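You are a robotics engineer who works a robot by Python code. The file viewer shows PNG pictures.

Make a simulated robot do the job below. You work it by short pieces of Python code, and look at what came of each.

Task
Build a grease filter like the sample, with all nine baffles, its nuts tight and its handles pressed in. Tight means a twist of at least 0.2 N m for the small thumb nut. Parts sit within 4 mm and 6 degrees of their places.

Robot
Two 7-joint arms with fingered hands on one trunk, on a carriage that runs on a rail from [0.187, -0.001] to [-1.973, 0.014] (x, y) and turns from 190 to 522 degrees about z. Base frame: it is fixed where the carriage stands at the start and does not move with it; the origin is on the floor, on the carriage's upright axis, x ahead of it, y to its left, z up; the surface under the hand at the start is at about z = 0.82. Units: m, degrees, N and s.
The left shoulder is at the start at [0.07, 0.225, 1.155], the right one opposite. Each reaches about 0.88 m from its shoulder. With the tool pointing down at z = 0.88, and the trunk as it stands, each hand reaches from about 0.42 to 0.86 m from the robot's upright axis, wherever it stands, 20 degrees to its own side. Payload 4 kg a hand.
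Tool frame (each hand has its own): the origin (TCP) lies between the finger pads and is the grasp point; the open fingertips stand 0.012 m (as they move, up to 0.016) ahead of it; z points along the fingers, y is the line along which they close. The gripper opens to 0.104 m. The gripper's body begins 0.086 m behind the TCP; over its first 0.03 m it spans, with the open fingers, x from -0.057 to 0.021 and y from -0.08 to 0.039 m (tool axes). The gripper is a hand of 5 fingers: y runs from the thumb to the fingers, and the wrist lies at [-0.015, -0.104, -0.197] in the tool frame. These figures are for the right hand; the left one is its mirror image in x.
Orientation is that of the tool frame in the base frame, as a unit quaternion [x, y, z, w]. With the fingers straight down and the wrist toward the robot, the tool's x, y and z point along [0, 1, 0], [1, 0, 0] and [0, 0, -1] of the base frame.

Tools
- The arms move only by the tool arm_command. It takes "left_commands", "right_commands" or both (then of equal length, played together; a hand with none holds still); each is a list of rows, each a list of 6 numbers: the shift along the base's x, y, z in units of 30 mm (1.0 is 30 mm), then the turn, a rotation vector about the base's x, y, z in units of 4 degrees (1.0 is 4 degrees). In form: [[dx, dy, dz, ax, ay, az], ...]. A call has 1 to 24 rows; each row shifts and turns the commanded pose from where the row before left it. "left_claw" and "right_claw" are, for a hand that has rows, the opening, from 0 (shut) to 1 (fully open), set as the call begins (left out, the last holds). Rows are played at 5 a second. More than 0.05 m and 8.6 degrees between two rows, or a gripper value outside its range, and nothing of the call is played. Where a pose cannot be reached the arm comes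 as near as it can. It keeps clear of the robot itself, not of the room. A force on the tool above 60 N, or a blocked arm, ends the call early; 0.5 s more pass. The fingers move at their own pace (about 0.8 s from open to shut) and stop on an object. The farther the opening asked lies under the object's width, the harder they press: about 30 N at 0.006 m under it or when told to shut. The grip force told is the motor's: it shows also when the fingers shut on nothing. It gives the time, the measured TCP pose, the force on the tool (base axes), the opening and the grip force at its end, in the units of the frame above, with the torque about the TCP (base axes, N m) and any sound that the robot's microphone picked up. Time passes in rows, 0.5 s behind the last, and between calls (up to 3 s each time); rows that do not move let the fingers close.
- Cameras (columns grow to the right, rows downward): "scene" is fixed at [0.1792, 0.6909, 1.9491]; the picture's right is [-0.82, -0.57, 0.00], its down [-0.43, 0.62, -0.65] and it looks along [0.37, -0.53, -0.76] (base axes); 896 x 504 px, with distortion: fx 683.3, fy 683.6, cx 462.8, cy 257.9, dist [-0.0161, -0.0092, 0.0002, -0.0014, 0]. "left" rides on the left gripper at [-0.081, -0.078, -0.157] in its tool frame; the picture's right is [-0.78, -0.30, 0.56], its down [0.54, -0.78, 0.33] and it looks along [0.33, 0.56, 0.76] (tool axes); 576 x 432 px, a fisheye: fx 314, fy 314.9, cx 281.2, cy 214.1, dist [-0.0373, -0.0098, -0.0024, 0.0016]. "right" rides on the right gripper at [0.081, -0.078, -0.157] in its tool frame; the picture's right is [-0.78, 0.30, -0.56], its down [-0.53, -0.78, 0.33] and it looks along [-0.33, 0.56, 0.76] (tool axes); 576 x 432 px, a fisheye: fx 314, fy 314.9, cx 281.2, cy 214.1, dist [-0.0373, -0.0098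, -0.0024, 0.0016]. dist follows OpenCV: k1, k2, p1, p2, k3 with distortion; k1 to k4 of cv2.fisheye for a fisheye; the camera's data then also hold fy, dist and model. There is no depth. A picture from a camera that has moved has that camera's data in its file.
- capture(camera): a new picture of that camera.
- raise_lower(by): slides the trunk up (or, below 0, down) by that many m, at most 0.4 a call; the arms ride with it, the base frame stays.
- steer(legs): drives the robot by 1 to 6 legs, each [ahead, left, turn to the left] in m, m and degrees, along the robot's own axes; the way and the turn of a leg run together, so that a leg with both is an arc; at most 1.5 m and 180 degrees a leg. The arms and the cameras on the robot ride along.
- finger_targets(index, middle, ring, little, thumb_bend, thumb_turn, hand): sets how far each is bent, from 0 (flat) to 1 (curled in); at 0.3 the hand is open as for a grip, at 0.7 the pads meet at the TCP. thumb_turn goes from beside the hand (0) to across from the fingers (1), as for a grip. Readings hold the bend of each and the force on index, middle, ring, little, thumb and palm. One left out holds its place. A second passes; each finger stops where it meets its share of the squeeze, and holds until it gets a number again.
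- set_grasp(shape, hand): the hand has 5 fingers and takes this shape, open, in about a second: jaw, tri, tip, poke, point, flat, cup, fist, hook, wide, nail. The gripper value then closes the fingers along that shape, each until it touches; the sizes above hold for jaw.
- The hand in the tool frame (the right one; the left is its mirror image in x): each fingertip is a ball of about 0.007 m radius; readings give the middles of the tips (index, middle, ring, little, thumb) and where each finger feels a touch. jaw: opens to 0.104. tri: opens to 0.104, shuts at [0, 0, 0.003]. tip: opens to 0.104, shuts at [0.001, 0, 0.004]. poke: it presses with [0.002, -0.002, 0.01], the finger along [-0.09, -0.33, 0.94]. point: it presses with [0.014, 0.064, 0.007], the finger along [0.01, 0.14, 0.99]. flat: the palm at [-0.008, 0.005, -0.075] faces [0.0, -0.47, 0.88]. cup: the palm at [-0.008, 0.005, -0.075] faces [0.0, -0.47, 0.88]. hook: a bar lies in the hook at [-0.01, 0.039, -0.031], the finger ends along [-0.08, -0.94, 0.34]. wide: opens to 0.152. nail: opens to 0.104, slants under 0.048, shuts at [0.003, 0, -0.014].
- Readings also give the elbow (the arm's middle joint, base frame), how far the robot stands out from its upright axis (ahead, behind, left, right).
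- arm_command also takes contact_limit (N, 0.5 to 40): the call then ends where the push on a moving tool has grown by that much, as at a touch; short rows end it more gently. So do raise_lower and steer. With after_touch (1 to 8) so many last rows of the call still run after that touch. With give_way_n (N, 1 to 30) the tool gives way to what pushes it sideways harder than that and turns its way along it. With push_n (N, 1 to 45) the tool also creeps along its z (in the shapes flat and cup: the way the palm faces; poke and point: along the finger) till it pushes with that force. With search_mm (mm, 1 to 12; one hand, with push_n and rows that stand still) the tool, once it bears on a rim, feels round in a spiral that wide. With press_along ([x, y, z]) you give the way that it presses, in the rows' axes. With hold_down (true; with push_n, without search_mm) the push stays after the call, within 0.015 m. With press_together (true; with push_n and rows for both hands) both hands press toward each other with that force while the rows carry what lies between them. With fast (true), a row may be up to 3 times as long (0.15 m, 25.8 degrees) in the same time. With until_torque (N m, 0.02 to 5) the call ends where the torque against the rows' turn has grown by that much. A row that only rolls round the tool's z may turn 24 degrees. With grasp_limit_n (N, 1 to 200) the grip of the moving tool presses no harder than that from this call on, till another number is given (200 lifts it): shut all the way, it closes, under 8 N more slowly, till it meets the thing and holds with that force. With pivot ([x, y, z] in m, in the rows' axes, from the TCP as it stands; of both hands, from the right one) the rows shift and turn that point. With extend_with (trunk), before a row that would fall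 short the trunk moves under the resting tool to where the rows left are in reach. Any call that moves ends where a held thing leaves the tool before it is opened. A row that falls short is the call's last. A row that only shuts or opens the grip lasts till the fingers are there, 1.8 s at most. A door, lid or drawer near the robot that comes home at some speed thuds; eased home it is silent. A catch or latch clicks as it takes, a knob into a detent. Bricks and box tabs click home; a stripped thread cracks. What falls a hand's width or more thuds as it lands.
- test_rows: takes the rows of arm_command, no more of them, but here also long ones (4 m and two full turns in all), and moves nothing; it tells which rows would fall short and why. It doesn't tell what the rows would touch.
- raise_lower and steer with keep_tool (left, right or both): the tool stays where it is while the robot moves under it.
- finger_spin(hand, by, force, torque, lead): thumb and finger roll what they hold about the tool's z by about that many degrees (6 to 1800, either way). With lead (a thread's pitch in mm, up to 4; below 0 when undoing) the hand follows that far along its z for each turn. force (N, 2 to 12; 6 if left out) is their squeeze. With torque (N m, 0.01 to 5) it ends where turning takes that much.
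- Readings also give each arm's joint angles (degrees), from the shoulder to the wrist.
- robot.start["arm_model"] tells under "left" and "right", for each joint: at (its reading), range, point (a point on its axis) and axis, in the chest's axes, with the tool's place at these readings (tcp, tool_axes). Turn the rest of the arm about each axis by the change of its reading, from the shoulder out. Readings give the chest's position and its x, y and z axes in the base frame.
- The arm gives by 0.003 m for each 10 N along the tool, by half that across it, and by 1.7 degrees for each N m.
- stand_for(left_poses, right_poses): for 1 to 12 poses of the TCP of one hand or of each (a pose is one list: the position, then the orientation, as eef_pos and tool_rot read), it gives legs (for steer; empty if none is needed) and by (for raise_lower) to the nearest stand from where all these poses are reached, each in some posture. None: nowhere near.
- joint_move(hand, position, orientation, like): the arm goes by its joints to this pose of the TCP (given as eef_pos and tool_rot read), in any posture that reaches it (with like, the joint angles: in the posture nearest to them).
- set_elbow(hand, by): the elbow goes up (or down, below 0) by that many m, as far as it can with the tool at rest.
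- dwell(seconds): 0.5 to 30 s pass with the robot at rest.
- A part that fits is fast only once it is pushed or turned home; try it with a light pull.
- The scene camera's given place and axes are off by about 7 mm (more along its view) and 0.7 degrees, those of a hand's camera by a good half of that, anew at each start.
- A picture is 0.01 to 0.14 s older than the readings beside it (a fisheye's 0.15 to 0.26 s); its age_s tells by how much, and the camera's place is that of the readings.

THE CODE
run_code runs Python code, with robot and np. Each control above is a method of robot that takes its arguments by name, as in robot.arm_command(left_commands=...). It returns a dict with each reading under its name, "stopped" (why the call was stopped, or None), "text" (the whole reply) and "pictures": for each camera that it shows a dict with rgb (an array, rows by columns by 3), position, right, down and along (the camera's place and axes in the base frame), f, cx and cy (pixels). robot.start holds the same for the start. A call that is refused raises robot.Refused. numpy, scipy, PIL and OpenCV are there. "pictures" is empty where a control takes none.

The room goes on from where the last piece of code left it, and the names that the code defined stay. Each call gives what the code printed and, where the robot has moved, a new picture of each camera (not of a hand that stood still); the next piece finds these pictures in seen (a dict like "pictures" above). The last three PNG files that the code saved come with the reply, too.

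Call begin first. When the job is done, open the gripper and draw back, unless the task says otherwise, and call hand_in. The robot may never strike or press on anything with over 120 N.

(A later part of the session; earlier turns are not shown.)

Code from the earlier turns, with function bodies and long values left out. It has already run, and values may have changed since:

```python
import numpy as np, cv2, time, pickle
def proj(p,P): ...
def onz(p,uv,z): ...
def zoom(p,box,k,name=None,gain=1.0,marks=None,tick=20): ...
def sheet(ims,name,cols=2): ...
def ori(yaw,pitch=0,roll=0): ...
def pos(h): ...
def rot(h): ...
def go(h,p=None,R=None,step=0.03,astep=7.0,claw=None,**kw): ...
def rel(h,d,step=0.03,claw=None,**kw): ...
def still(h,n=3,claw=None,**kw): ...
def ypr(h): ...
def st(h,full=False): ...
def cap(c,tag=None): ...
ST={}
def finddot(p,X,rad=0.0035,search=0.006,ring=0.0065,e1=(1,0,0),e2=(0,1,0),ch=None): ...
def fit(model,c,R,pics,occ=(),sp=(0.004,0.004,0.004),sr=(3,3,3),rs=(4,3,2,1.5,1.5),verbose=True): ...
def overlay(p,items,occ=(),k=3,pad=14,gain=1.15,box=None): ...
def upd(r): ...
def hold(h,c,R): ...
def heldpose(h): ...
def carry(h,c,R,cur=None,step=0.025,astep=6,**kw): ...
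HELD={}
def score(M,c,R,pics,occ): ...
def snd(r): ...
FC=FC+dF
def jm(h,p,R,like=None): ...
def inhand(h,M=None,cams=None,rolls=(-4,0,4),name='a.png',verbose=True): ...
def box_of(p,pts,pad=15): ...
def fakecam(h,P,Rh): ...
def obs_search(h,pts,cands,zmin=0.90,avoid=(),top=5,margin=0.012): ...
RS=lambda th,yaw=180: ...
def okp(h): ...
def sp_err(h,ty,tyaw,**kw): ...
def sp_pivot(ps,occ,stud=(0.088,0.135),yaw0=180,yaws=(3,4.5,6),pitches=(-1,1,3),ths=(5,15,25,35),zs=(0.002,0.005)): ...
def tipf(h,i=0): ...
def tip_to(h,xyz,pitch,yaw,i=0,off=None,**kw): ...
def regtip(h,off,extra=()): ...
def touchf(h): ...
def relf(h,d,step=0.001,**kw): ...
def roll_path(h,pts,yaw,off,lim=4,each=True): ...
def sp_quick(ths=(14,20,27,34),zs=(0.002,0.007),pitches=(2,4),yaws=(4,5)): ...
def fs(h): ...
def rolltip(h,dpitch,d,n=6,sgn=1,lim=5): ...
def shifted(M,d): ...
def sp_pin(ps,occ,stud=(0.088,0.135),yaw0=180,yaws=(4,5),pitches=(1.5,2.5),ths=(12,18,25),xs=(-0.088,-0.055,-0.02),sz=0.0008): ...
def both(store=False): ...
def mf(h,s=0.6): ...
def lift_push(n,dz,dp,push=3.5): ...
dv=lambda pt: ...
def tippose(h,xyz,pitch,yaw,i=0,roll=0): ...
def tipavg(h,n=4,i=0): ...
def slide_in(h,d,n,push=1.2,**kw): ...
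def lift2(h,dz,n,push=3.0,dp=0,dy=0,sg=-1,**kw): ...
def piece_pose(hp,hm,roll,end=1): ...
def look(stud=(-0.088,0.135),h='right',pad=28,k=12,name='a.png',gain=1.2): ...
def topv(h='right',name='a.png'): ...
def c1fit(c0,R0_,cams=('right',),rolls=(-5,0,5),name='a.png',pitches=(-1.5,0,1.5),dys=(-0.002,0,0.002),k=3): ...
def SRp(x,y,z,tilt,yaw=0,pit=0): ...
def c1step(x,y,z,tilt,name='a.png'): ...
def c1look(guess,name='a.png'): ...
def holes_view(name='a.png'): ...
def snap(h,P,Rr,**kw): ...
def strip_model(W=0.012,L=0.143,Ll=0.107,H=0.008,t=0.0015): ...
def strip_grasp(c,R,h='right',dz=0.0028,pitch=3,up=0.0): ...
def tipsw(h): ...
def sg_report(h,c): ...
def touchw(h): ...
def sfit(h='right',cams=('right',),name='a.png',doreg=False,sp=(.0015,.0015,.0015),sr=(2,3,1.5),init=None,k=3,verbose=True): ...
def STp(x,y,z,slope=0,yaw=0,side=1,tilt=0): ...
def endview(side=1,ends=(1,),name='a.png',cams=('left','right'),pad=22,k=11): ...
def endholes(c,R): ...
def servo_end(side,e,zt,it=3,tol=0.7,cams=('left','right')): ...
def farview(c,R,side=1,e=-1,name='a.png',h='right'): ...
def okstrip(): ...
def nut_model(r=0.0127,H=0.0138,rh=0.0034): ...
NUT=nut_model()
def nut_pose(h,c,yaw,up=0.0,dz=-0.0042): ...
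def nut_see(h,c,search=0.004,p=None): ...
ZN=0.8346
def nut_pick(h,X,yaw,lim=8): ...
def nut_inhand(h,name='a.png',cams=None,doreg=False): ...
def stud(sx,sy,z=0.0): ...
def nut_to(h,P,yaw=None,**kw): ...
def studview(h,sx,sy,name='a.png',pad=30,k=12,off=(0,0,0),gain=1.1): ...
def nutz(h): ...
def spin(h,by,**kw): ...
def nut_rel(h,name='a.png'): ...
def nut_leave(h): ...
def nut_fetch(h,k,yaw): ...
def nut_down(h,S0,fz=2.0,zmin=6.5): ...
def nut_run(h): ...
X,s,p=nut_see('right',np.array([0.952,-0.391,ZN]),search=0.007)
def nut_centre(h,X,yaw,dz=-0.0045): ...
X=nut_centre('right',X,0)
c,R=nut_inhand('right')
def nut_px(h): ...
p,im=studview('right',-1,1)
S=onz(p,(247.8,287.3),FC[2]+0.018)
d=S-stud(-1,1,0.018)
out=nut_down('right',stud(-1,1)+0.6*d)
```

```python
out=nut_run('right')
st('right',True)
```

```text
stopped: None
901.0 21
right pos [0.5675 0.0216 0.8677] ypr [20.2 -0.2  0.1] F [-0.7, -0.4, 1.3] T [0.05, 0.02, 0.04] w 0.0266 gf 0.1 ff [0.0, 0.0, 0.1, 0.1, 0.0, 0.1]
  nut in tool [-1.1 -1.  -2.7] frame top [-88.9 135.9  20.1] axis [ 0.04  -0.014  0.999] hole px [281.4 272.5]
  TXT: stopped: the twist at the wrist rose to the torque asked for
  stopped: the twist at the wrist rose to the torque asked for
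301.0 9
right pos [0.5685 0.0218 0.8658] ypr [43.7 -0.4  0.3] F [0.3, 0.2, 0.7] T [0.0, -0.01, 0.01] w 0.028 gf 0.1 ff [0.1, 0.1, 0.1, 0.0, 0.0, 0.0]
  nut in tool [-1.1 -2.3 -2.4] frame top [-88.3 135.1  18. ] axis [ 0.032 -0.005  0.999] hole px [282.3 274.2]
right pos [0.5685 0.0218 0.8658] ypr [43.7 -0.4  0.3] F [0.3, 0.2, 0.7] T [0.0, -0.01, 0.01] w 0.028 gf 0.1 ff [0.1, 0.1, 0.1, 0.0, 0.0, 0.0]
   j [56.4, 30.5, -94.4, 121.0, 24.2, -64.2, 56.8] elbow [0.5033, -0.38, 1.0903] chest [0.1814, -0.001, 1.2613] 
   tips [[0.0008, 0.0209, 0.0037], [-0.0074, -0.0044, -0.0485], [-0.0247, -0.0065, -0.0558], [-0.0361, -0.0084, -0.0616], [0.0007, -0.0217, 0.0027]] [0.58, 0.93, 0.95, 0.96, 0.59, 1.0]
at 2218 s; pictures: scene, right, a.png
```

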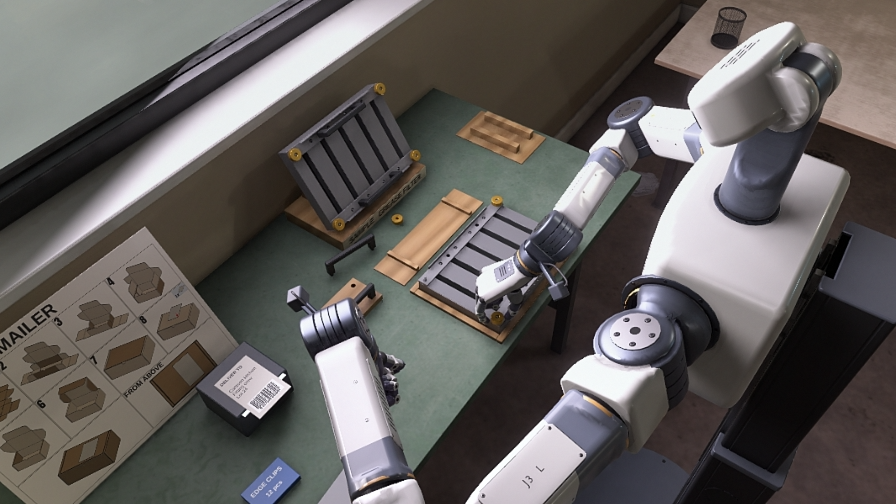

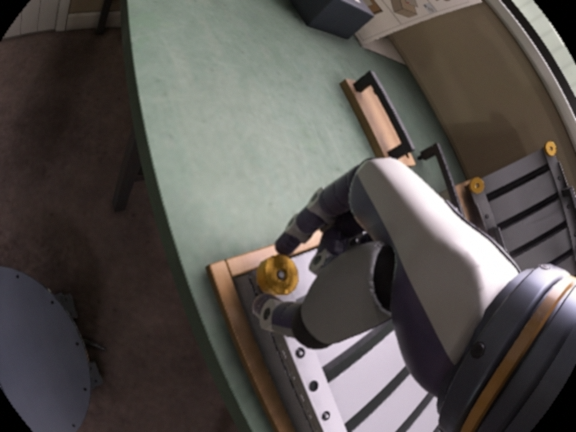

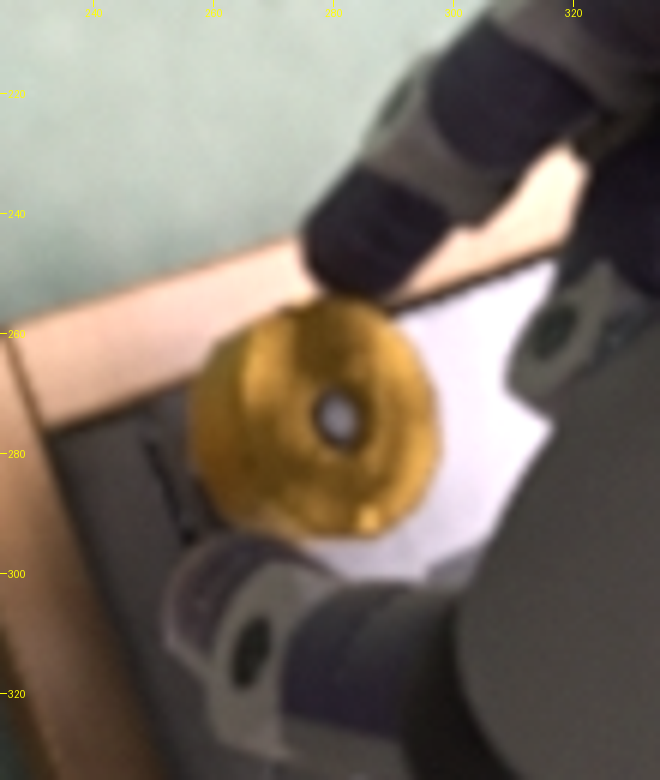

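```python
r=robot.finger_spin(hand='right',by=120,force=12,torque=0.3)
upd(r)
print(r['text'][:1500])
print(r['stopped'])
st('right',True)
```

```text
time: 2232.5
left_eef_pos: [0.5793, 0.2995, 1.0485]
left_tool_rot: [0.079, 0.895, -0.437, -0.036]
left_wrist_force: [0.4, 0.5, -1.6]
left_mean force: [0.1, -0.09, -0.05]
left_wrist_torque: [0.02, -0.04, -0.01]
left_gripper_width: 0.0001
left_finger_force: 1.8
left_shape: tip
left_bend: [0.69, 0.96, 0.98, 0.99, 0.7, 1.0]
left_finger forces: [0.0, 0.0, 0.0, 0.1, 0.0, 0.0]
left_fingertips: [[-0.0006, 0.0056, 0.0047], [0.0072, -0.0035, -0.052], [0.0253, -0.0067, -0.0608], [0.0378, -0.0071, -0.0651], [0.0021, -0.0046, 0.0032]]
left_joint angles: [70.0, 83.4, -70.2, 119.2, 101.4, -84.4, 115.0]
left_elbow: [0.3067, 0.5632, 1.247]
right_eef_pos: [0.5662, 0.0206, 0.8676]
right_tool_rot: [0.395, 0.919, 0.0, -0.006]
right_wrist_force: [-0.9, -0.2, 0.2]
right_mean force: [-0.44, 0.49, 0.13]
right_wrist_torque: [-0.02, 0.0, -0.02]
right_gripper_width: 0.0259
right_finger_force: 0.0
right_shape: tip
right_bend: [0.6, 0.95, 0.97, 0.98, 0.63, 1.0]
right_finger forces: [0.1, 0.1, 0.0, 0.1, 0.2, 0.0]
right_fingertips: [[0.0082, 0.0185, 0.0038], [-0.008, -0.0024, -0.0511], [-0.0249, -0.0071, -0.0576], [-0.036, -0.0076, -0.0646], [-0.0074, -0.0206, 0.003]]
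right_joint angles: [56.3, 30.6, -94.4, 121.1, 24.3, -64.1, 57.0]
right_elbow: [0.5009, -0.3808, 1.0942]
trunk travel left (down, up): [-0.756, 0.184]
robot x, y, heading: [0.1788, -0.0029, 0.2]
stands out: [0.452, 2.374, 0.629, 0.444]
chest position: [0.1811, -0.0009, 1.2613]
chest axes: [[1.0, 0.0009, 0.0002], [-0.0009, 1.0, -0.0001], [-0.00
None
right pos [0.5662 0.0206 0.8676] ypr [43.5 -0.3  0.6] F [-0.9, -0.2, 0.2] T [-0.02, 0.0, -0.02] w 0.0259 gf 0.0 ff [0.1, 0.1, 0.0, 0.1, 0.2, 0.0]
   j [56.3, 30.6, -94.4, 121.1, 24.3, -64.1, 57.0] elbow [0.5009, -0.3808, 1.0942] chest [0.1811, -0.0009, 1.2613] 
   tips [[0.0082, 0.0185, 0.0038], [-0.008, -0.0024, -0.0511], [-0.0249, -0.0071, -0.0576], [-0.036, -0.0076, -0.0646], [-0.0074, -0.0206, 0.003]] [0.6, 0.95, 0.97, 0.98, 0.63, 1.0]
at 2233 s; pictures: scene
```

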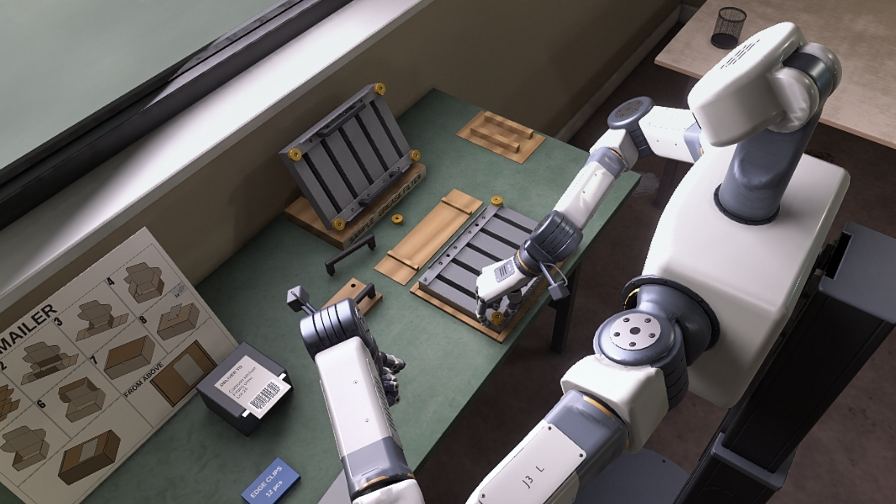

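```python
print(r['text'][1400:])
print({k:v for k,v in r.items() if k not in('text','pictures') and not k.startswith('left') and not k.startswith('right')})
import inspect
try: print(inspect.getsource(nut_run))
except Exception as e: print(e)
import dis
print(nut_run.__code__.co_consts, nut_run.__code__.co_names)
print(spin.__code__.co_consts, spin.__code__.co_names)
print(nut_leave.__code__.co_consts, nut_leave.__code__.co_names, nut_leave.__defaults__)
p=cap('right'); zoom(p,250,230,320,320) if False else None
```

```text
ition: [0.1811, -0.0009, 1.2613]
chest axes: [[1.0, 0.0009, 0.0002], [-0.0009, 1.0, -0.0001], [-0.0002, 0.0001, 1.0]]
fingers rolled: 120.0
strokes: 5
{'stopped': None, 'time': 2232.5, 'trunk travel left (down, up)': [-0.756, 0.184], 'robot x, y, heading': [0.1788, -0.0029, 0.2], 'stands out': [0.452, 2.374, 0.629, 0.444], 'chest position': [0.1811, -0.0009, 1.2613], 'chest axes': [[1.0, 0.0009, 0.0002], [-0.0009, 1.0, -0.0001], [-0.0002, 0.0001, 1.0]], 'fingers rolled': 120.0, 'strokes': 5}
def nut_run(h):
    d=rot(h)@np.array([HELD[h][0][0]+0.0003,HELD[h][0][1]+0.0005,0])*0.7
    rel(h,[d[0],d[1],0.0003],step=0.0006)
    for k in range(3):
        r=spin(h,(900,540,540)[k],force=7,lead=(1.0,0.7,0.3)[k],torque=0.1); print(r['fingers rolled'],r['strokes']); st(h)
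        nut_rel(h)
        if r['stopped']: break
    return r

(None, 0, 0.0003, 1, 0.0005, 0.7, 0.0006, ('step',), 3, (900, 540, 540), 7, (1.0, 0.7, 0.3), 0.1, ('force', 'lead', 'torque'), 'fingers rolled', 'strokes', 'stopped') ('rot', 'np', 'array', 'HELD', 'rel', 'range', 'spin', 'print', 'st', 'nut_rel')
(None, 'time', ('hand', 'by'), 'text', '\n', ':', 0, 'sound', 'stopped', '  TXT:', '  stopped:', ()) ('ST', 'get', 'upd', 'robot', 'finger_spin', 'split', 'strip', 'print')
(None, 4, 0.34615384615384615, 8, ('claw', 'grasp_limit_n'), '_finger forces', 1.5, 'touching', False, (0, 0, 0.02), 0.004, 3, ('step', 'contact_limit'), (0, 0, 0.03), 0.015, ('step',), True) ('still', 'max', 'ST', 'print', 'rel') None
at 2233 s; pictures: none, as the robot has not moved
```

```python
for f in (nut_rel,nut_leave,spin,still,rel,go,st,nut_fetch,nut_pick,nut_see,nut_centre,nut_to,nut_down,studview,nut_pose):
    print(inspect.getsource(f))
nut_rel('right')
```

```text
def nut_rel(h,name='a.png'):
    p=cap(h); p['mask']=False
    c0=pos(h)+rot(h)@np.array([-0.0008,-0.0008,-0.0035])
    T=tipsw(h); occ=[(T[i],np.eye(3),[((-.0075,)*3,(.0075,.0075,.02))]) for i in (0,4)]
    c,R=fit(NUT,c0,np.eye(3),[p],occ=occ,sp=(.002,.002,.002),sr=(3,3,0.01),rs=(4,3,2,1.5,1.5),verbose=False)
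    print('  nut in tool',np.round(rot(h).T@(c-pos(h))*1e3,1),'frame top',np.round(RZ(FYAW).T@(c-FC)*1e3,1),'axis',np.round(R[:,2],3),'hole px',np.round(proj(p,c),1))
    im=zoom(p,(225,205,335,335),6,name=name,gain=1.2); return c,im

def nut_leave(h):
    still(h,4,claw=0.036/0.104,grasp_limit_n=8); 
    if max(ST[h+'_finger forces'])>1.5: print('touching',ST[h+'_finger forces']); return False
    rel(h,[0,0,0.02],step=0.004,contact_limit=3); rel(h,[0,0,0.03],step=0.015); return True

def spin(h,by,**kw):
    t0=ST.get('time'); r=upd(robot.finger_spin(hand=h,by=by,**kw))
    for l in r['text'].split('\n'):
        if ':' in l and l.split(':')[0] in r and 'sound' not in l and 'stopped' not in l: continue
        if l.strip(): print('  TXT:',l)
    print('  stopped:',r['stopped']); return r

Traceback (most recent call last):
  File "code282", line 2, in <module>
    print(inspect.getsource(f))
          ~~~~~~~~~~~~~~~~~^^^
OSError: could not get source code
at 2233 s; pictures: none, as the robot has not moved
```

```python
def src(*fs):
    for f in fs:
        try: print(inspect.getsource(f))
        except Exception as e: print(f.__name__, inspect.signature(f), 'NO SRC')
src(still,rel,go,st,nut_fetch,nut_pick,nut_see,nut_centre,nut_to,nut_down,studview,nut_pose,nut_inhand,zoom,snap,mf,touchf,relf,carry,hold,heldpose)
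nut_rel('right')
```

```text
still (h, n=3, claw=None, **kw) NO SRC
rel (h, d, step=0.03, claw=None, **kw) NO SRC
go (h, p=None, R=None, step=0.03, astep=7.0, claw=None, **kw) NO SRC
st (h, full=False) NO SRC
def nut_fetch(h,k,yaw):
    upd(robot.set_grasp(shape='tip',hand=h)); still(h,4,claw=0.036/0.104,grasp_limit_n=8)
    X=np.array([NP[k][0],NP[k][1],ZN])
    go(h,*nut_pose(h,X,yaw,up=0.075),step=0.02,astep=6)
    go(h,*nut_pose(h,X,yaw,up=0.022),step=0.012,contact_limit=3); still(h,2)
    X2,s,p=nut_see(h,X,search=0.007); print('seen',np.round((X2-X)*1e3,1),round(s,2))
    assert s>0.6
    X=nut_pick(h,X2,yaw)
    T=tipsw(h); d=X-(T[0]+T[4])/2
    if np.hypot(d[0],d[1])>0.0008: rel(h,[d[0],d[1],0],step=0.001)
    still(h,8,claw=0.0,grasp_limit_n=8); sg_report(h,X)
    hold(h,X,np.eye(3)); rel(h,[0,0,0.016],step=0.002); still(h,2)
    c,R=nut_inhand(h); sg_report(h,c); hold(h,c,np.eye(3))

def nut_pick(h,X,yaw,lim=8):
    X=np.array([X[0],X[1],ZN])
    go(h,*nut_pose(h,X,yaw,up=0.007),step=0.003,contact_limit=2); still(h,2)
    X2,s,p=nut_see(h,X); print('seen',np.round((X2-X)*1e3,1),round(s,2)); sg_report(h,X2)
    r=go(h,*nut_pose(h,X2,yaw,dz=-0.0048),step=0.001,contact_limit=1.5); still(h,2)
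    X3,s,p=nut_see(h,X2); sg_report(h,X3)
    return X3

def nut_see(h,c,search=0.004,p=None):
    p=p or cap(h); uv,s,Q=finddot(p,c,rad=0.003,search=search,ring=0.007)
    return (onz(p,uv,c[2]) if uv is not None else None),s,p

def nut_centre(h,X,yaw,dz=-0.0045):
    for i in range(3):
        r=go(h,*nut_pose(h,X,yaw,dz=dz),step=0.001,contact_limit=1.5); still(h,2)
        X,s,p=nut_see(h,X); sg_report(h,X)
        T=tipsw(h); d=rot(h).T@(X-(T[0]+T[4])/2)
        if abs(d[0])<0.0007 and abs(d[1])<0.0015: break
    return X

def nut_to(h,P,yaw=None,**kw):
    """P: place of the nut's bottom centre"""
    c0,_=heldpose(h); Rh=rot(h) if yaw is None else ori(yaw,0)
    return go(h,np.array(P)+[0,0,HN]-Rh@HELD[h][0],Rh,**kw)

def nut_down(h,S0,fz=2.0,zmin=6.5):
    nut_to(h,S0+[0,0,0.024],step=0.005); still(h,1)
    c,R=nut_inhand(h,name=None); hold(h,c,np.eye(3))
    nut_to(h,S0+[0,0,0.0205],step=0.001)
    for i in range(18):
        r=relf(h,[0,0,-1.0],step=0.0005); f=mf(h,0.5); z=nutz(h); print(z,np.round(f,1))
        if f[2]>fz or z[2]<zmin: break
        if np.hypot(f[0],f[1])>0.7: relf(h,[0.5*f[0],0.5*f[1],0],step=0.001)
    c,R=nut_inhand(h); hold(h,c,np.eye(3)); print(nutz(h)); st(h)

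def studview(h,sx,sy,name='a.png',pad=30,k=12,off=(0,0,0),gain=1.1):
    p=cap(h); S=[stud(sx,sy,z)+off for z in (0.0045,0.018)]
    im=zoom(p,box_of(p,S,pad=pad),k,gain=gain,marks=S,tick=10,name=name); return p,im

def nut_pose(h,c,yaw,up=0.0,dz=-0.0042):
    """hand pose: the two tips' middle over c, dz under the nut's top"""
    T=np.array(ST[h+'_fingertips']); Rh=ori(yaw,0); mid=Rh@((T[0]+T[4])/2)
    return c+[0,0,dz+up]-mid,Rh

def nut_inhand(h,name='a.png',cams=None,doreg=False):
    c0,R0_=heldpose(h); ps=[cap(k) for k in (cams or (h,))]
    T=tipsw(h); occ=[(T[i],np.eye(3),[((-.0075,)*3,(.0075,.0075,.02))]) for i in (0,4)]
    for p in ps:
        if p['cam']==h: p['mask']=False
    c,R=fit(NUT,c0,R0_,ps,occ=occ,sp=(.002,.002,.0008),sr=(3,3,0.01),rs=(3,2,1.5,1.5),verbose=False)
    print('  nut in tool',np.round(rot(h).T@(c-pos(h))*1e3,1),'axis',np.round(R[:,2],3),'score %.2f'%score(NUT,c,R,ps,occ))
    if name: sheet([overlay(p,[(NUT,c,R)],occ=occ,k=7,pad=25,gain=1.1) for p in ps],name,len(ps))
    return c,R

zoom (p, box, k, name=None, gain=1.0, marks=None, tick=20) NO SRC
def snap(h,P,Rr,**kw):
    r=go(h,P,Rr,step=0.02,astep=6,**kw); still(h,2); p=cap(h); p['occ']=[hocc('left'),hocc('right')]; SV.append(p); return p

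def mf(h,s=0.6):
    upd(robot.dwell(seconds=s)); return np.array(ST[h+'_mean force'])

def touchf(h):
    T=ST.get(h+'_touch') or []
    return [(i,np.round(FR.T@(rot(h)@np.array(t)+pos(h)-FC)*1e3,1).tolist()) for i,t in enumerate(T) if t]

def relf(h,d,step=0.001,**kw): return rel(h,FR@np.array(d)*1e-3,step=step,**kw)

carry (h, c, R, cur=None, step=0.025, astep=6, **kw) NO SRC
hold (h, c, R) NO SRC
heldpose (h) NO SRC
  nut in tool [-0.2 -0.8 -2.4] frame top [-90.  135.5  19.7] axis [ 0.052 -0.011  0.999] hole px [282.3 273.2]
at 2233 s; pictures: a.png
```

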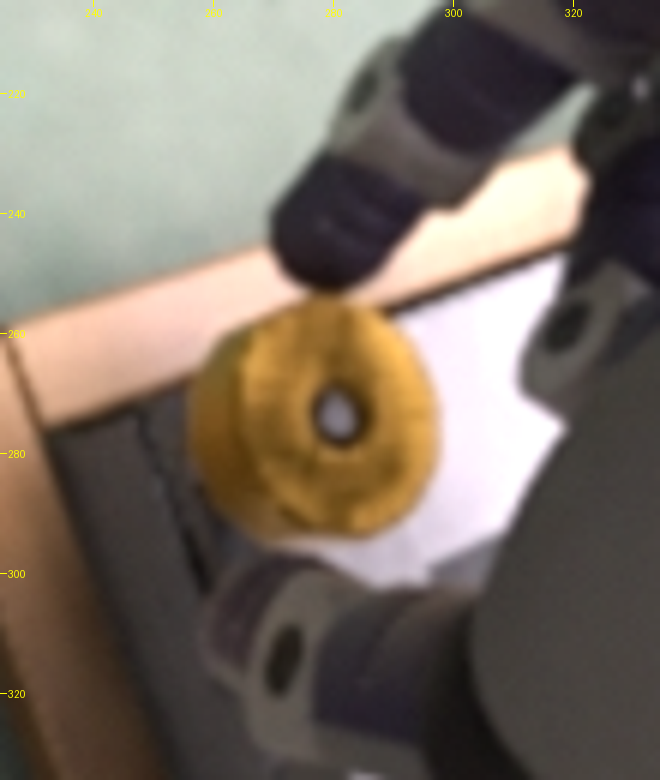

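```python
def tz(h,n=3):
    v=[]
    for i in range(n):
        upd(robot.dwell(seconds=0.5)); v.append(ST[h+'_wrist_torque'][2])
    return np.round(np.mean(v),3)
def turn(h,deg,step=1.5,**kw):
    n=int(np.ceil(abs(deg)/step)); rows=[[0,0,0,0,0,deg/n/4]]*n
    return upd(robot.arm_command(**{h+'_commands':rows},**kw))
h='right'
still(h,4,claw=0.034/0.104,grasp_limit_n=8); st(h,True)
t0=tz(h); print('tz0',t0)
still(h,8,claw=0.0,grasp_limit_n=22); st(h,True); print(tz(h))
r=turn(h,-24,step=1.0,until_torque=0.28); print(r['stopped'],snd(r)); st(h,True); print(tz(h))
c,im=nut_rel(h)
```

```text
right pos [0.5669 0.0217 0.8663] ypr [43.5 -0.3  0.6] F [0.1, 0.8, 0.1] T [0.02, -0.01, -0.01] w 0.0319 gf 0.1 ff [0.1, 0.0, 0.1, 0.0, 0.0, 0.0]
   j [56.3, 30.6, -94.3, 121.0, 24.3, -64.1, 56.9] elbow [0.5009, -0.3808, 1.0942] chest [0.1814, -0.001, 1.2613] 
   tips [[-0.0002, 0.0243, 0.004], [-0.0086, -0.0039, -0.0468], [-0.0246, -0.0073, -0.0556], [-0.0367, -0.0078, -0.0623], [0.0006, -0.0243, 0.0027]] [0.56, 0.93, 0.95, 0.96, 0.58, 1.0]
tz0 -0.01
right pos [0.5672 0.0216 0.8659] ypr [43.5 -0.2  0.5] F [1.8, -1.0, 0.4] T [0.06, -0.05, 0.0] w 0.018 gf 21.9 ff [20.9, 0.1, 0.1, 0.0, 20.1, 0.0]
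   j [56.2, 30.7, -94.4, 121.0, 24.1, -64.0, 56.9] elbow [0.5009, -0.3808, 1.0942] chest [0.1817, -0.0011, 1.2613] 
   tips [[0.0022, 0.0155, 0.0048], [-0.0092, -0.0031, -0.0586], [-0.0251, -0.0042, -0.0664], [-0.0377, -0.0054, -0.0708], [-0.0001, -0.0176, 0.0024]] [0.63, 1.0, 1.0, 1.0, 0.62, 1.0]
0.047
None None
right pos [0.5647 0.0276 0.8664] ypr [20.  -0.3  0.9] F [-1.3, 12.6, 0.7] T [0.02, -0.02, 0.04] w 0.0126 gf 21.2 ff [19.4, 0.0, 0.0, 0.1, 17.3, 0.0]
   j [49.3, 24.2, -90.8, 121.6, 13.7, -84.4, 76.8] elbow [0.4915, -0.3443, 1.054] chest [0.1812, 0.0007, 1.2619] 
   tips [[0.0017, 0.0101, 0.0025], [-0.0092, -0.0031, -0.0586], [-0.0251, -0.0042, -0.0664], [-0.0363, -0.0052, -0.0716], [0.0056, -0.0106, 0.0015]] [0.68, 1.0, 1.0, 1.0, 0.65, 1.0]
0.0
  nut in tool [-0.2 -0.8 -3.2] frame top [-92.1 142.8  19.5] axis [-0.001  0.002  1.   ] hole px [282.8 272.2]
at 2247 s; pictures: scene, right, a.png
```

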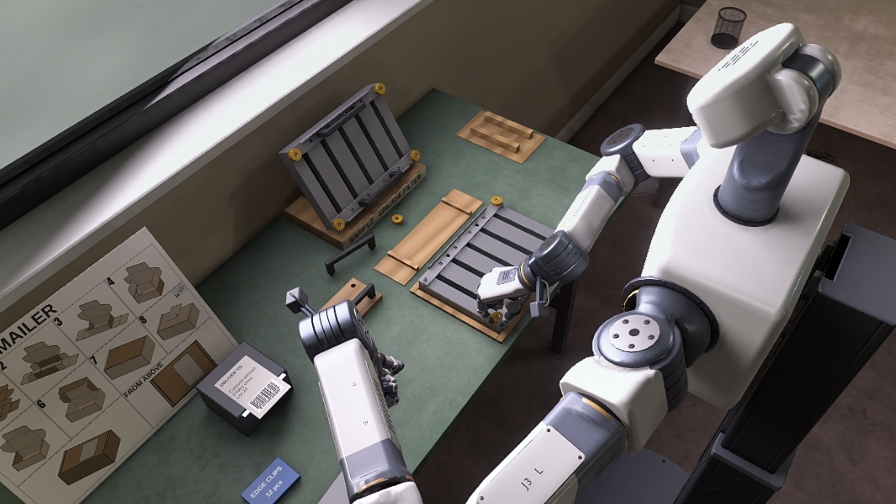

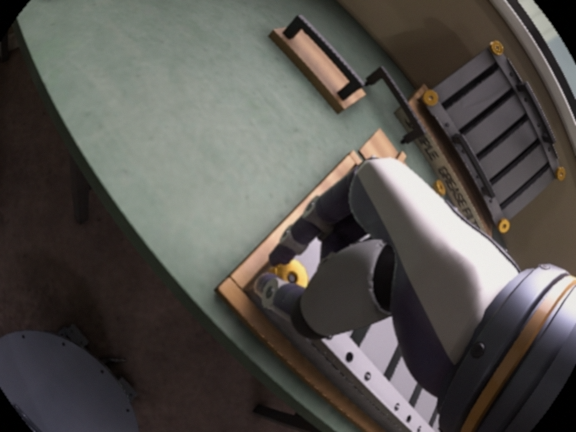

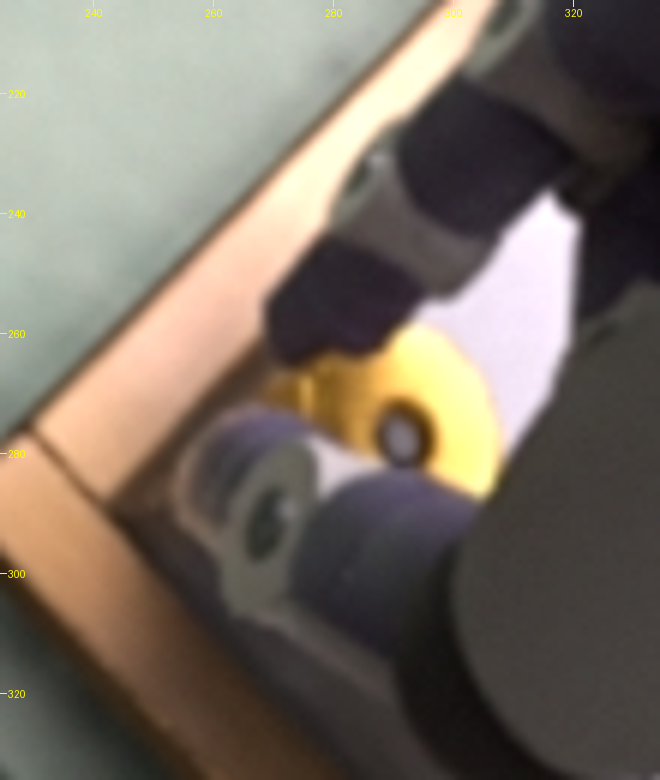

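```python
still(h,6,claw=0.036/0.104,grasp_limit_n=8); st(h,True)
c,im=nut_rel(h)
```

```text
right pos [0.5643 0.0265 0.869 ] ypr [20.  -0.2  1.1] F [0.1, 0.0, -0.8] T [-0.02, 0.0, -0.02] w 0.0367 gf 0.0 ff [0.1, 0.0, 0.0, 0.0, 0.0, 0.0]
   j [49.2, 24.1, -90.7, 121.6, 13.6, -84.6, 76.7] elbow [0.4911, -0.3433, 1.053] chest [0.1807, -0.0018, 1.2613] 
   tips [[-0.0003, 0.0258, 0.0044], [-0.0091, -0.0041, -0.0482], [-0.0246, -0.0064, -0.0552], [-0.0361, -0.008, -0.0623], [0.0003, -0.0259, 0.0028]] [0.55, 0.93, 0.95, 0.96, 0.56, 1.0]
  nut in tool [ 0.3  0.1 -3.8] frame top [-91.5 142.4  22.5] axis [-0.004  0.005  1.   ] hole px [283.2 269.5]
at 2250 s; pictures: scene, right, a.png
```

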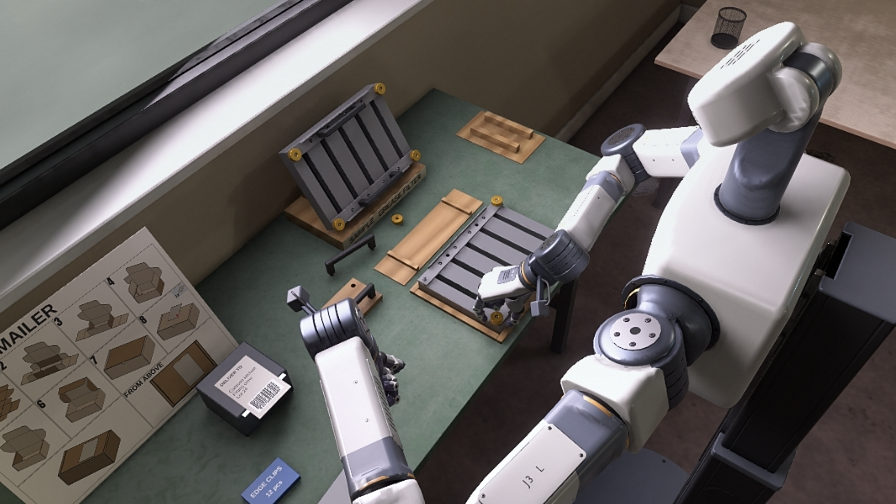

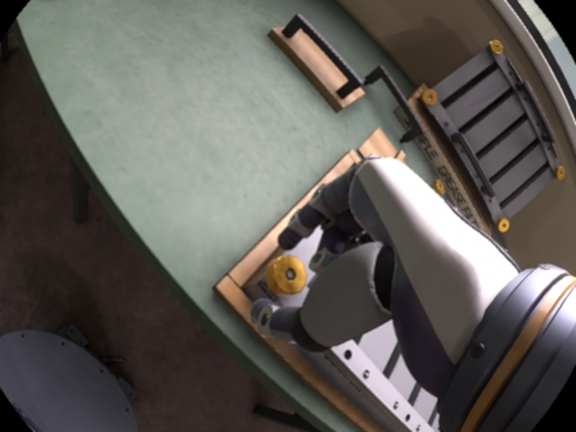

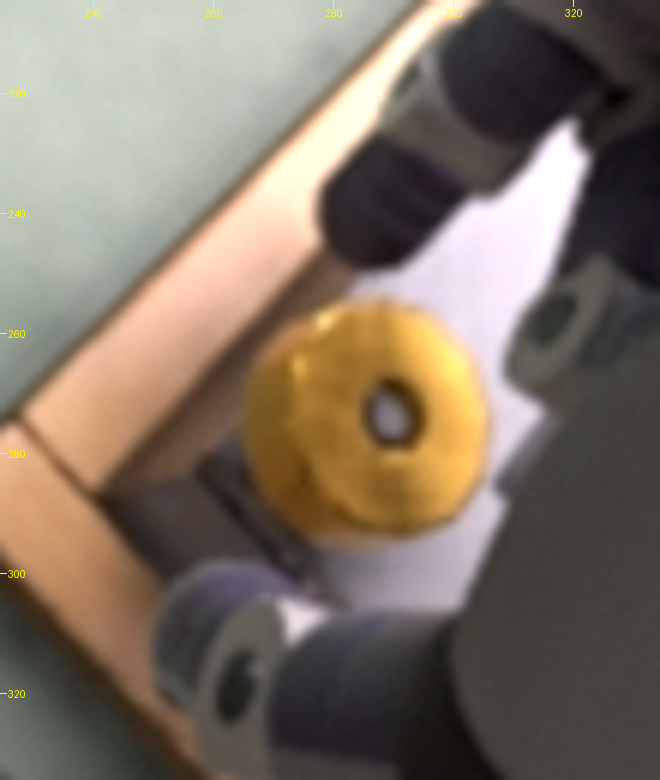

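```python
print([ (j['range']) for j in robot.start['arm_model']['right']['joints']] if 'joints' in robot.start['arm_model']['right'] else robot.start['arm_model']['right'])
rel(h,[0,0,0.02],step=0.004,contact_limit=3); rel(h,[0,0,0.02],step=0.01)
upd(robot.raise_lower(by=0.05,keep_tool='right')); st(h,True)
X=stud(-1,1,0.018)
go(h,*nut_pose(h,X,45,up=0.03),step=0.01,astep=5); st(h,True)
for y in (30,15,0): 
    go(h,*nut_pose(h,X,y,up=0.03),step=0.01,astep=3); st(h,True)
```

```text
{'at': [75.42, 63.28, -36.85, 110.38, -108.02, 101.29, -144.88], 'range': [[-66.0, 170.0], [-23.0, 147.0], [-147.0, 147.0], [2.0, 144.0], [-164.0, 164.0], [-115.0, 115.0], [-172.0, 172.0]], 'point': [[0.07, -0.155, 0.0], [0.07, -0.225, 0.0], [0.1144, -0.3161, -0.0115], [0.2324, -0.5233, -0.0257], [0.2991, -0.4804, 0.0421], [0.4129, -0.3577, 0.1812], [0.446, -0.3577, 0.1372]], 'axis': [[0.0, -1.0, 0.0], [-0.2516, 0.0, -0.9678], [0.4352, -0.8932, -0.1132], [-0.5409, -0.3599, 0.7602], [0.5231, 0.5638, 0.6391], [-0.4591, 0.8182, -0.3461], [0.6018, -0.0002, -0.7987]], 'slides': [False, False, False, False, False, False, False], 'tcp': [0.5174, -0.3428, -0.0161], 'tool_axes': [[0.0005, 1.0, 0.0001], [1.0, -0.0005, 0.0], [0.0, 0.0001, -1.0]]}
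right pos [0.567  0.022  0.9075] ypr [19.5 -0.1  0.5] F [0.7, -0.6, -0.6] T [0.02, 0.04, 0.01] w 0.0367 gf 0.1 ff [0.1, 0.0, 0.1, 0.0, 0.0, 0.0]
   j [48.9, 24.6, -91.3, 120.7, 12.7, -83.7, 77.1] elbow [0.4913, -0.3459, 1.1016] chest [0.1809, -0.0008, 1.3079] 
   tips [[-0.0003, 0.0258, 0.0044], [-0.0091, -0.0041, -0.0482], [-0.0246, -0.0064, -0.0552], [-0.0361, -0.008, -0.0623], [0.0003, -0.0259, 0.0028]] [0.55, 0.93, 0.95, 0.96, 0.56, 1.0]
right pos [0.5682 0.0203 0.8974] ypr [44.8 -0.1 -0. ] F [-0.2, 0.3, 0.2] T [-0.03, 0.0, -0.02] w 0.0367 gf 0.1 ff [0.1, 0.0, 0.0, 0.0, 0.1, 0.0]
   j [55.4, 30.6, -96.1, 118.8, 22.3, -61.2, 56.2] elbow [0.4987, -0.38, 1.1363] chest [0.1807, -0.0018, 1.3114] 
   tips [[-0.0003, 0.0258, 0.0044], [-0.0091, -0.0041, -0.0482], [-0.0246, -0.0064, -0.0552], [-0.0361, -0.008, -0.0623], [0.0003, -0.0259, 0.0028]] [0.55, 0.93, 0.95, 0.96, 0.56, 1.0]
right pos [0.5675 0.0183 0.8992] ypr [30.1 -0.1  0.5] F [-0.4, 0.0, -1.1] T [-0.01, 0.03, 0.01] w 0.0367 gf 0.0 ff [0.0, 0.1, 0.0, 0.0, 0.0, 0.1]
   j [50.1, 27.9, -92.7, 120.0, 15.0, -73.7, 68.3] elbow [0.4853, -0.3645, 1.1114] chest [0.1806, -0.0017, 1.3114] 
   tips [[-0.0003, 0.0258, 0.0044], [-0.0091, -0.0041, -0.0482], [-0.0246, -0.0064, -0.0552], [-0.0361, -0.008, -0.0623], [0.0003, -0.0259, 0.0028]] [0.55, 0.93, 0.95, 0.96, 0.56, 1.0]
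right pos [0.5678 0.0187 0.8967] ypr [15.1 -0.  -0.2] F [0.4, -0.2, 0.8] T [0.0, 0.0, 0.02] w 0.0367 gf 0.1 ff [0.1, 0.0, 0.1, 0.0, 0.1, 0.0]
   j [46.2, 23.4, -90.7, 118.9, 9.7, -86.4, 79.4] elbow [0.4824, -0.3416, 1.0873] chest [0.1805, -0.0016, 1.3111] 
   tips [[-0.0003, 0.0258, 0.0044], [-0.0091, -0.0041, -0.0482], [-0.0246, -0.0064, -0.0552], [-0.0361, -0.008, -0.0623], [0.0003, -0.0259, 0.0028]] [0.55, 0.93, 0.95, 0.96, 0.56, 1.0]
right pos [0.5684 0.0185 0.8967] ypr [-0.2  0.1 -0.1] F [0.5, 0.7, 0.2] T [0.04, 0.02, 0.02] w 0.0367 gf 0.1 ff [0.0, 0.0, 0.0, 0.0, 0.0, 0.1]
   j [43.0, 18.3, -88.6, 116.4, 6.4, -98.5, 89.6] elbow [0.4759, -0.3138, 1.0695] chest [0.1806, -0.0016, 1.3112] 
   tips [[-0.0003, 0.0258, 0.0044], [-0.0091, -0.0041, -0.0482], [-0.0246, -0.0064, -0.0552], [-0.0361, -0.008, -0.0623], [0.0003, -0.0259, 0.0028]] [0.55, 0.93, 0.95, 0.96, 0.56, 1.0]
at 2260 s; pictures: scene, right, left
```

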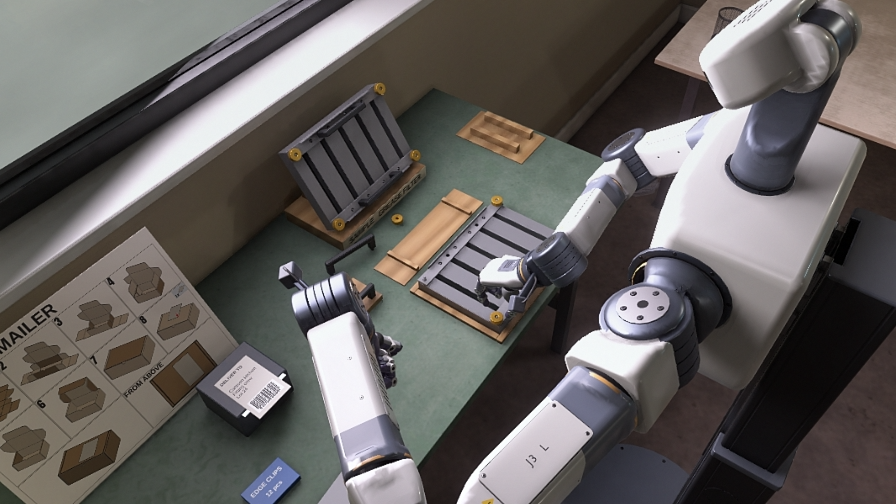

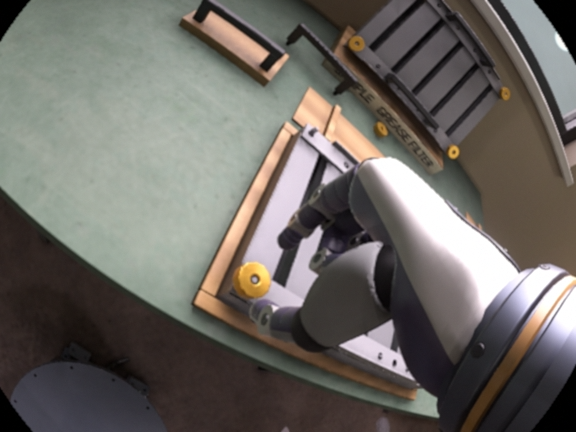

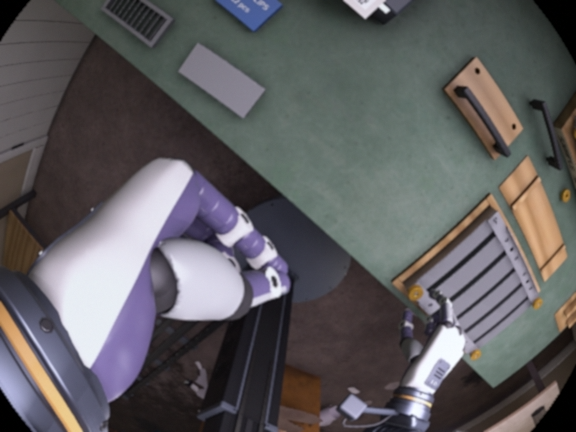

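```python
def seat_see(h,X,search=0.005):
    p=cap(h); p['mask']=False
    T=tipsw(h); occ=[(T[i],np.eye(3),[((-.0075,)*3,(.0075,.0075,.02))]) for i in (0,4)]
    # coarse: yellow blob ring centre near the prediction, then model fit with z fixed
    c,R=fit(NUT,X,np.eye(3),[p],occ=occ,sp=(.004,.004,.0003),sr=(0.5,0.5,0.01),rs=(8,6,4,3,2,1.5,1.5),verbose=False)
    s=score(NUT,c,R,[p],occ); return c,s,p,occ
def off_tool(h,c):
    T=tipsw(h); return rot(h).T@(c-(T[0]+T[4])/2)
go(h,*nut_pose(h,X,25,up=0.012),step=0.006,astep=5,contact_limit=2); still(h,2)
c,s,p,occ=seat_see(h,X); print(np.round((c-X)*1e3,1),s)
X=np.array([c[0],c[1],X[2]])
r=go(h,*nut_pose(h,X,25,dz=-0.0055),step=0.0015,contact_limit=1.5); print(r['stopped']); still(h,2); st(h)
c,s,p,occ=seat_see(h,X); print(np.round(off_tool(h,c)*1e3,1),s)
r=turn(h,-24,step=2.0); st(h)
c,s,p,occ=seat_see(h,X); print(np.round(off_tool(h,c)*1e3,1),s)
r=turn(h,24,step=2.0); st(h)
c,s,p,occ=seat_see(h,X); print(np.round(off_tool(h,c)*1e3,1),s)
sheet([overlay(p,[(NUT,c,np.eye(3))],occ=occ,k=7,pad=25,gain=1.1)],'a.png',1)
```

```text
[ 1.7  1.2 -0. ] 0.6451612903225806
None
right pos [0.5715 0.0221 0.8663] ypr [25.  -0.1 -0.1] F [-0.4, 0.5, 0.8] T [0.01, 0.02, 0.01] w 0.0367 gf 0.0 ff [0.1, 0.0, 0.0, 0.0, 0.0, 0.1]
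[-2.  -2.9 -5.6] 0.8174584598864539
right pos [0.5704 0.0211 0.8677] ypr [ 1. -0.  0.] F [-0.1, -0.1, -0.6] T [-0.01, 0.04, -0.03] w 0.0367 gf 0.1 ff [0.0, 0.0, 0.0, 0.0, 0.1, 0.1]
[-2.1 -1.5 -4.2] 0.8647931416829427
right pos [0.5702 0.022  0.8673] ypr [25.1 -0.   0.3] F [0.6, -0.4, 0.0] T [-0.03, 0.0, 0.0] w 0.0367 gf 0.0 ff [0.0, 0.1, 0.1, 0.1, 0.0, 0.0]
[-1.9 -1.6 -4.6] 0.7281298402880059
at 2271 s; pictures: scene, right, a.png
```

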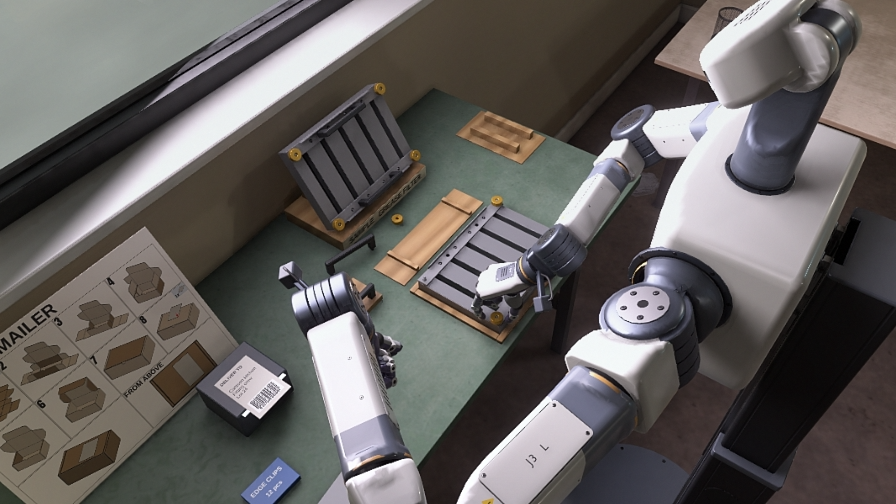

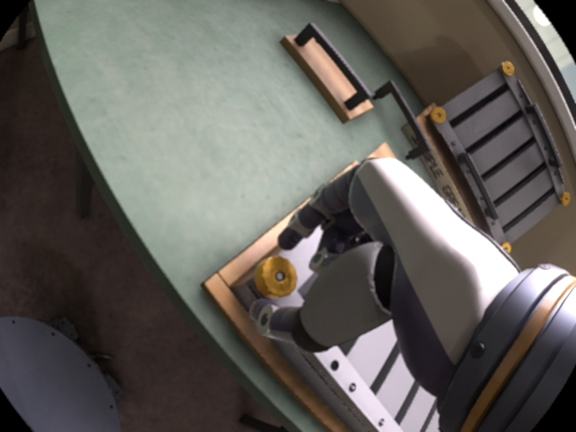

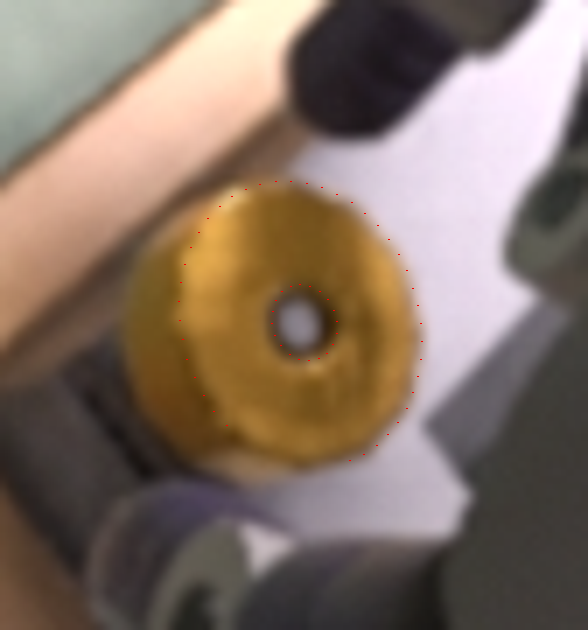

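```python
d=rot(h)@np.array([-0.0018,-0.001,0]); rel(h,[d[0],d[1],0],step=0.001); still(h,2)
c,s,p,occ=seat_see(h,X); print(np.round(off_tool(h,c)*1e3,1),s,np.round(proj(p,c),1))
def ftool(h,s=0.6): return np.round(rot(h).T@mf(h,s),1)
def tipl(h): T=np.array(ST[h+'_fingertips'])*1e3; return np.round(T[0],1),np.round(T[4],1)
print('open',ftool(h),tz(h))
still(h,8,claw=0.0,grasp_limit_n=15); print('shut',ftool(h),tz(h),tipl(h),ST[h+'_finger forces'])
for i in range(6):
    r=turn(h,-3,step=1.0,until_torque=0.25); t=tz(h); f=ftool(h)
    print(np.round(ypr(h),1) if False else '',r['stopped'],snd(r),'tz',t,'f',f,tipl(h),ST[h+'_finger forces'])
    if abs(t)>0.27 or abs(f[0])>4 or r['stopped']: break
st(h)
c,im=nut_rel(h)
```

```text
[ 0.7 -2.2 -5.1] 0.7820499607774077 [278.4 273.1]
open [-0.2 -0.1  0.1] -0.013
shut [ 1.1  0.7 -0.2] -0.037 (array([ 0.1, 13.8,  3.1]), array([  0.2, -19.8,   2.9])) [14.9, 0.0, 0.1, 0.1, 14.8, 0.1]
 None None tz -0.007 f [1.4 0.8 0.1] (array([ 0.1, 13.8,  3.1]), array([ -1.1, -18.4,   3.3])) [15.2, 0.1, 0.0, 0.1, 14.8, 0.0]
 None None tz 0.0 f [-2.7  0.3 -0.1] (array([ 1.7, 15.2,  5.1]), array([  0.7, -18.8,   3. ])) [14.3, 0.0, 0.1, 0.0, 14.4, 0.1]
 None None tz 0.083 f [-3.4 -0.4 -0.1] (array([ 1.7, 15.2,  5.1]), array([  1.3, -17.8,   2.9])) [15.4, 0.0, 0.0, 0.1, 15.5, 0.0]
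 None None tz 0.153 f [-2.6  0.8 -0.2] (array([ 1.7, 15.2,  5.1]), array([  2.1, -18.7,   2.6])) [15.6, 0.1, 0.1, 0.0, 15.1, 0.0]
 None None tz 0.173 f [-1.1 -0.1  0.3] (array([ 2.9, 15.3,  4.6]), array([  2.1, -18.7,   2.6])) [15.6, 0.0, 0.1, 0.0, 15.7, 0.0]
 None None tz 0.213 f [-1.5  1.4 -0. ] (array([ 2.9, 15.3,  4.6]), array([  2.1, -18.7,   2.6])) [16.7, 0.0, 0.1, 0.0, 15.9, 0.0]
right pos [0.5704 0.0198 0.8668] ypr [ 7.5 -0.1 -0.1] F [2.1, -1.1, 0.0] T [0.06, -0.03, 0.2] w 0.0162 gf 15.1 ff [16.7, 0.0, 0.1, 0.0, 15.9, 0.0]
  nut in tool [-0.1 -2.2 -2.5] frame top [-87.6 135.   19. ] axis [0.005 0.006 1.   ] hole px [279.9 274.3]
at 2297 s; pictures: scene, right, a.png
```

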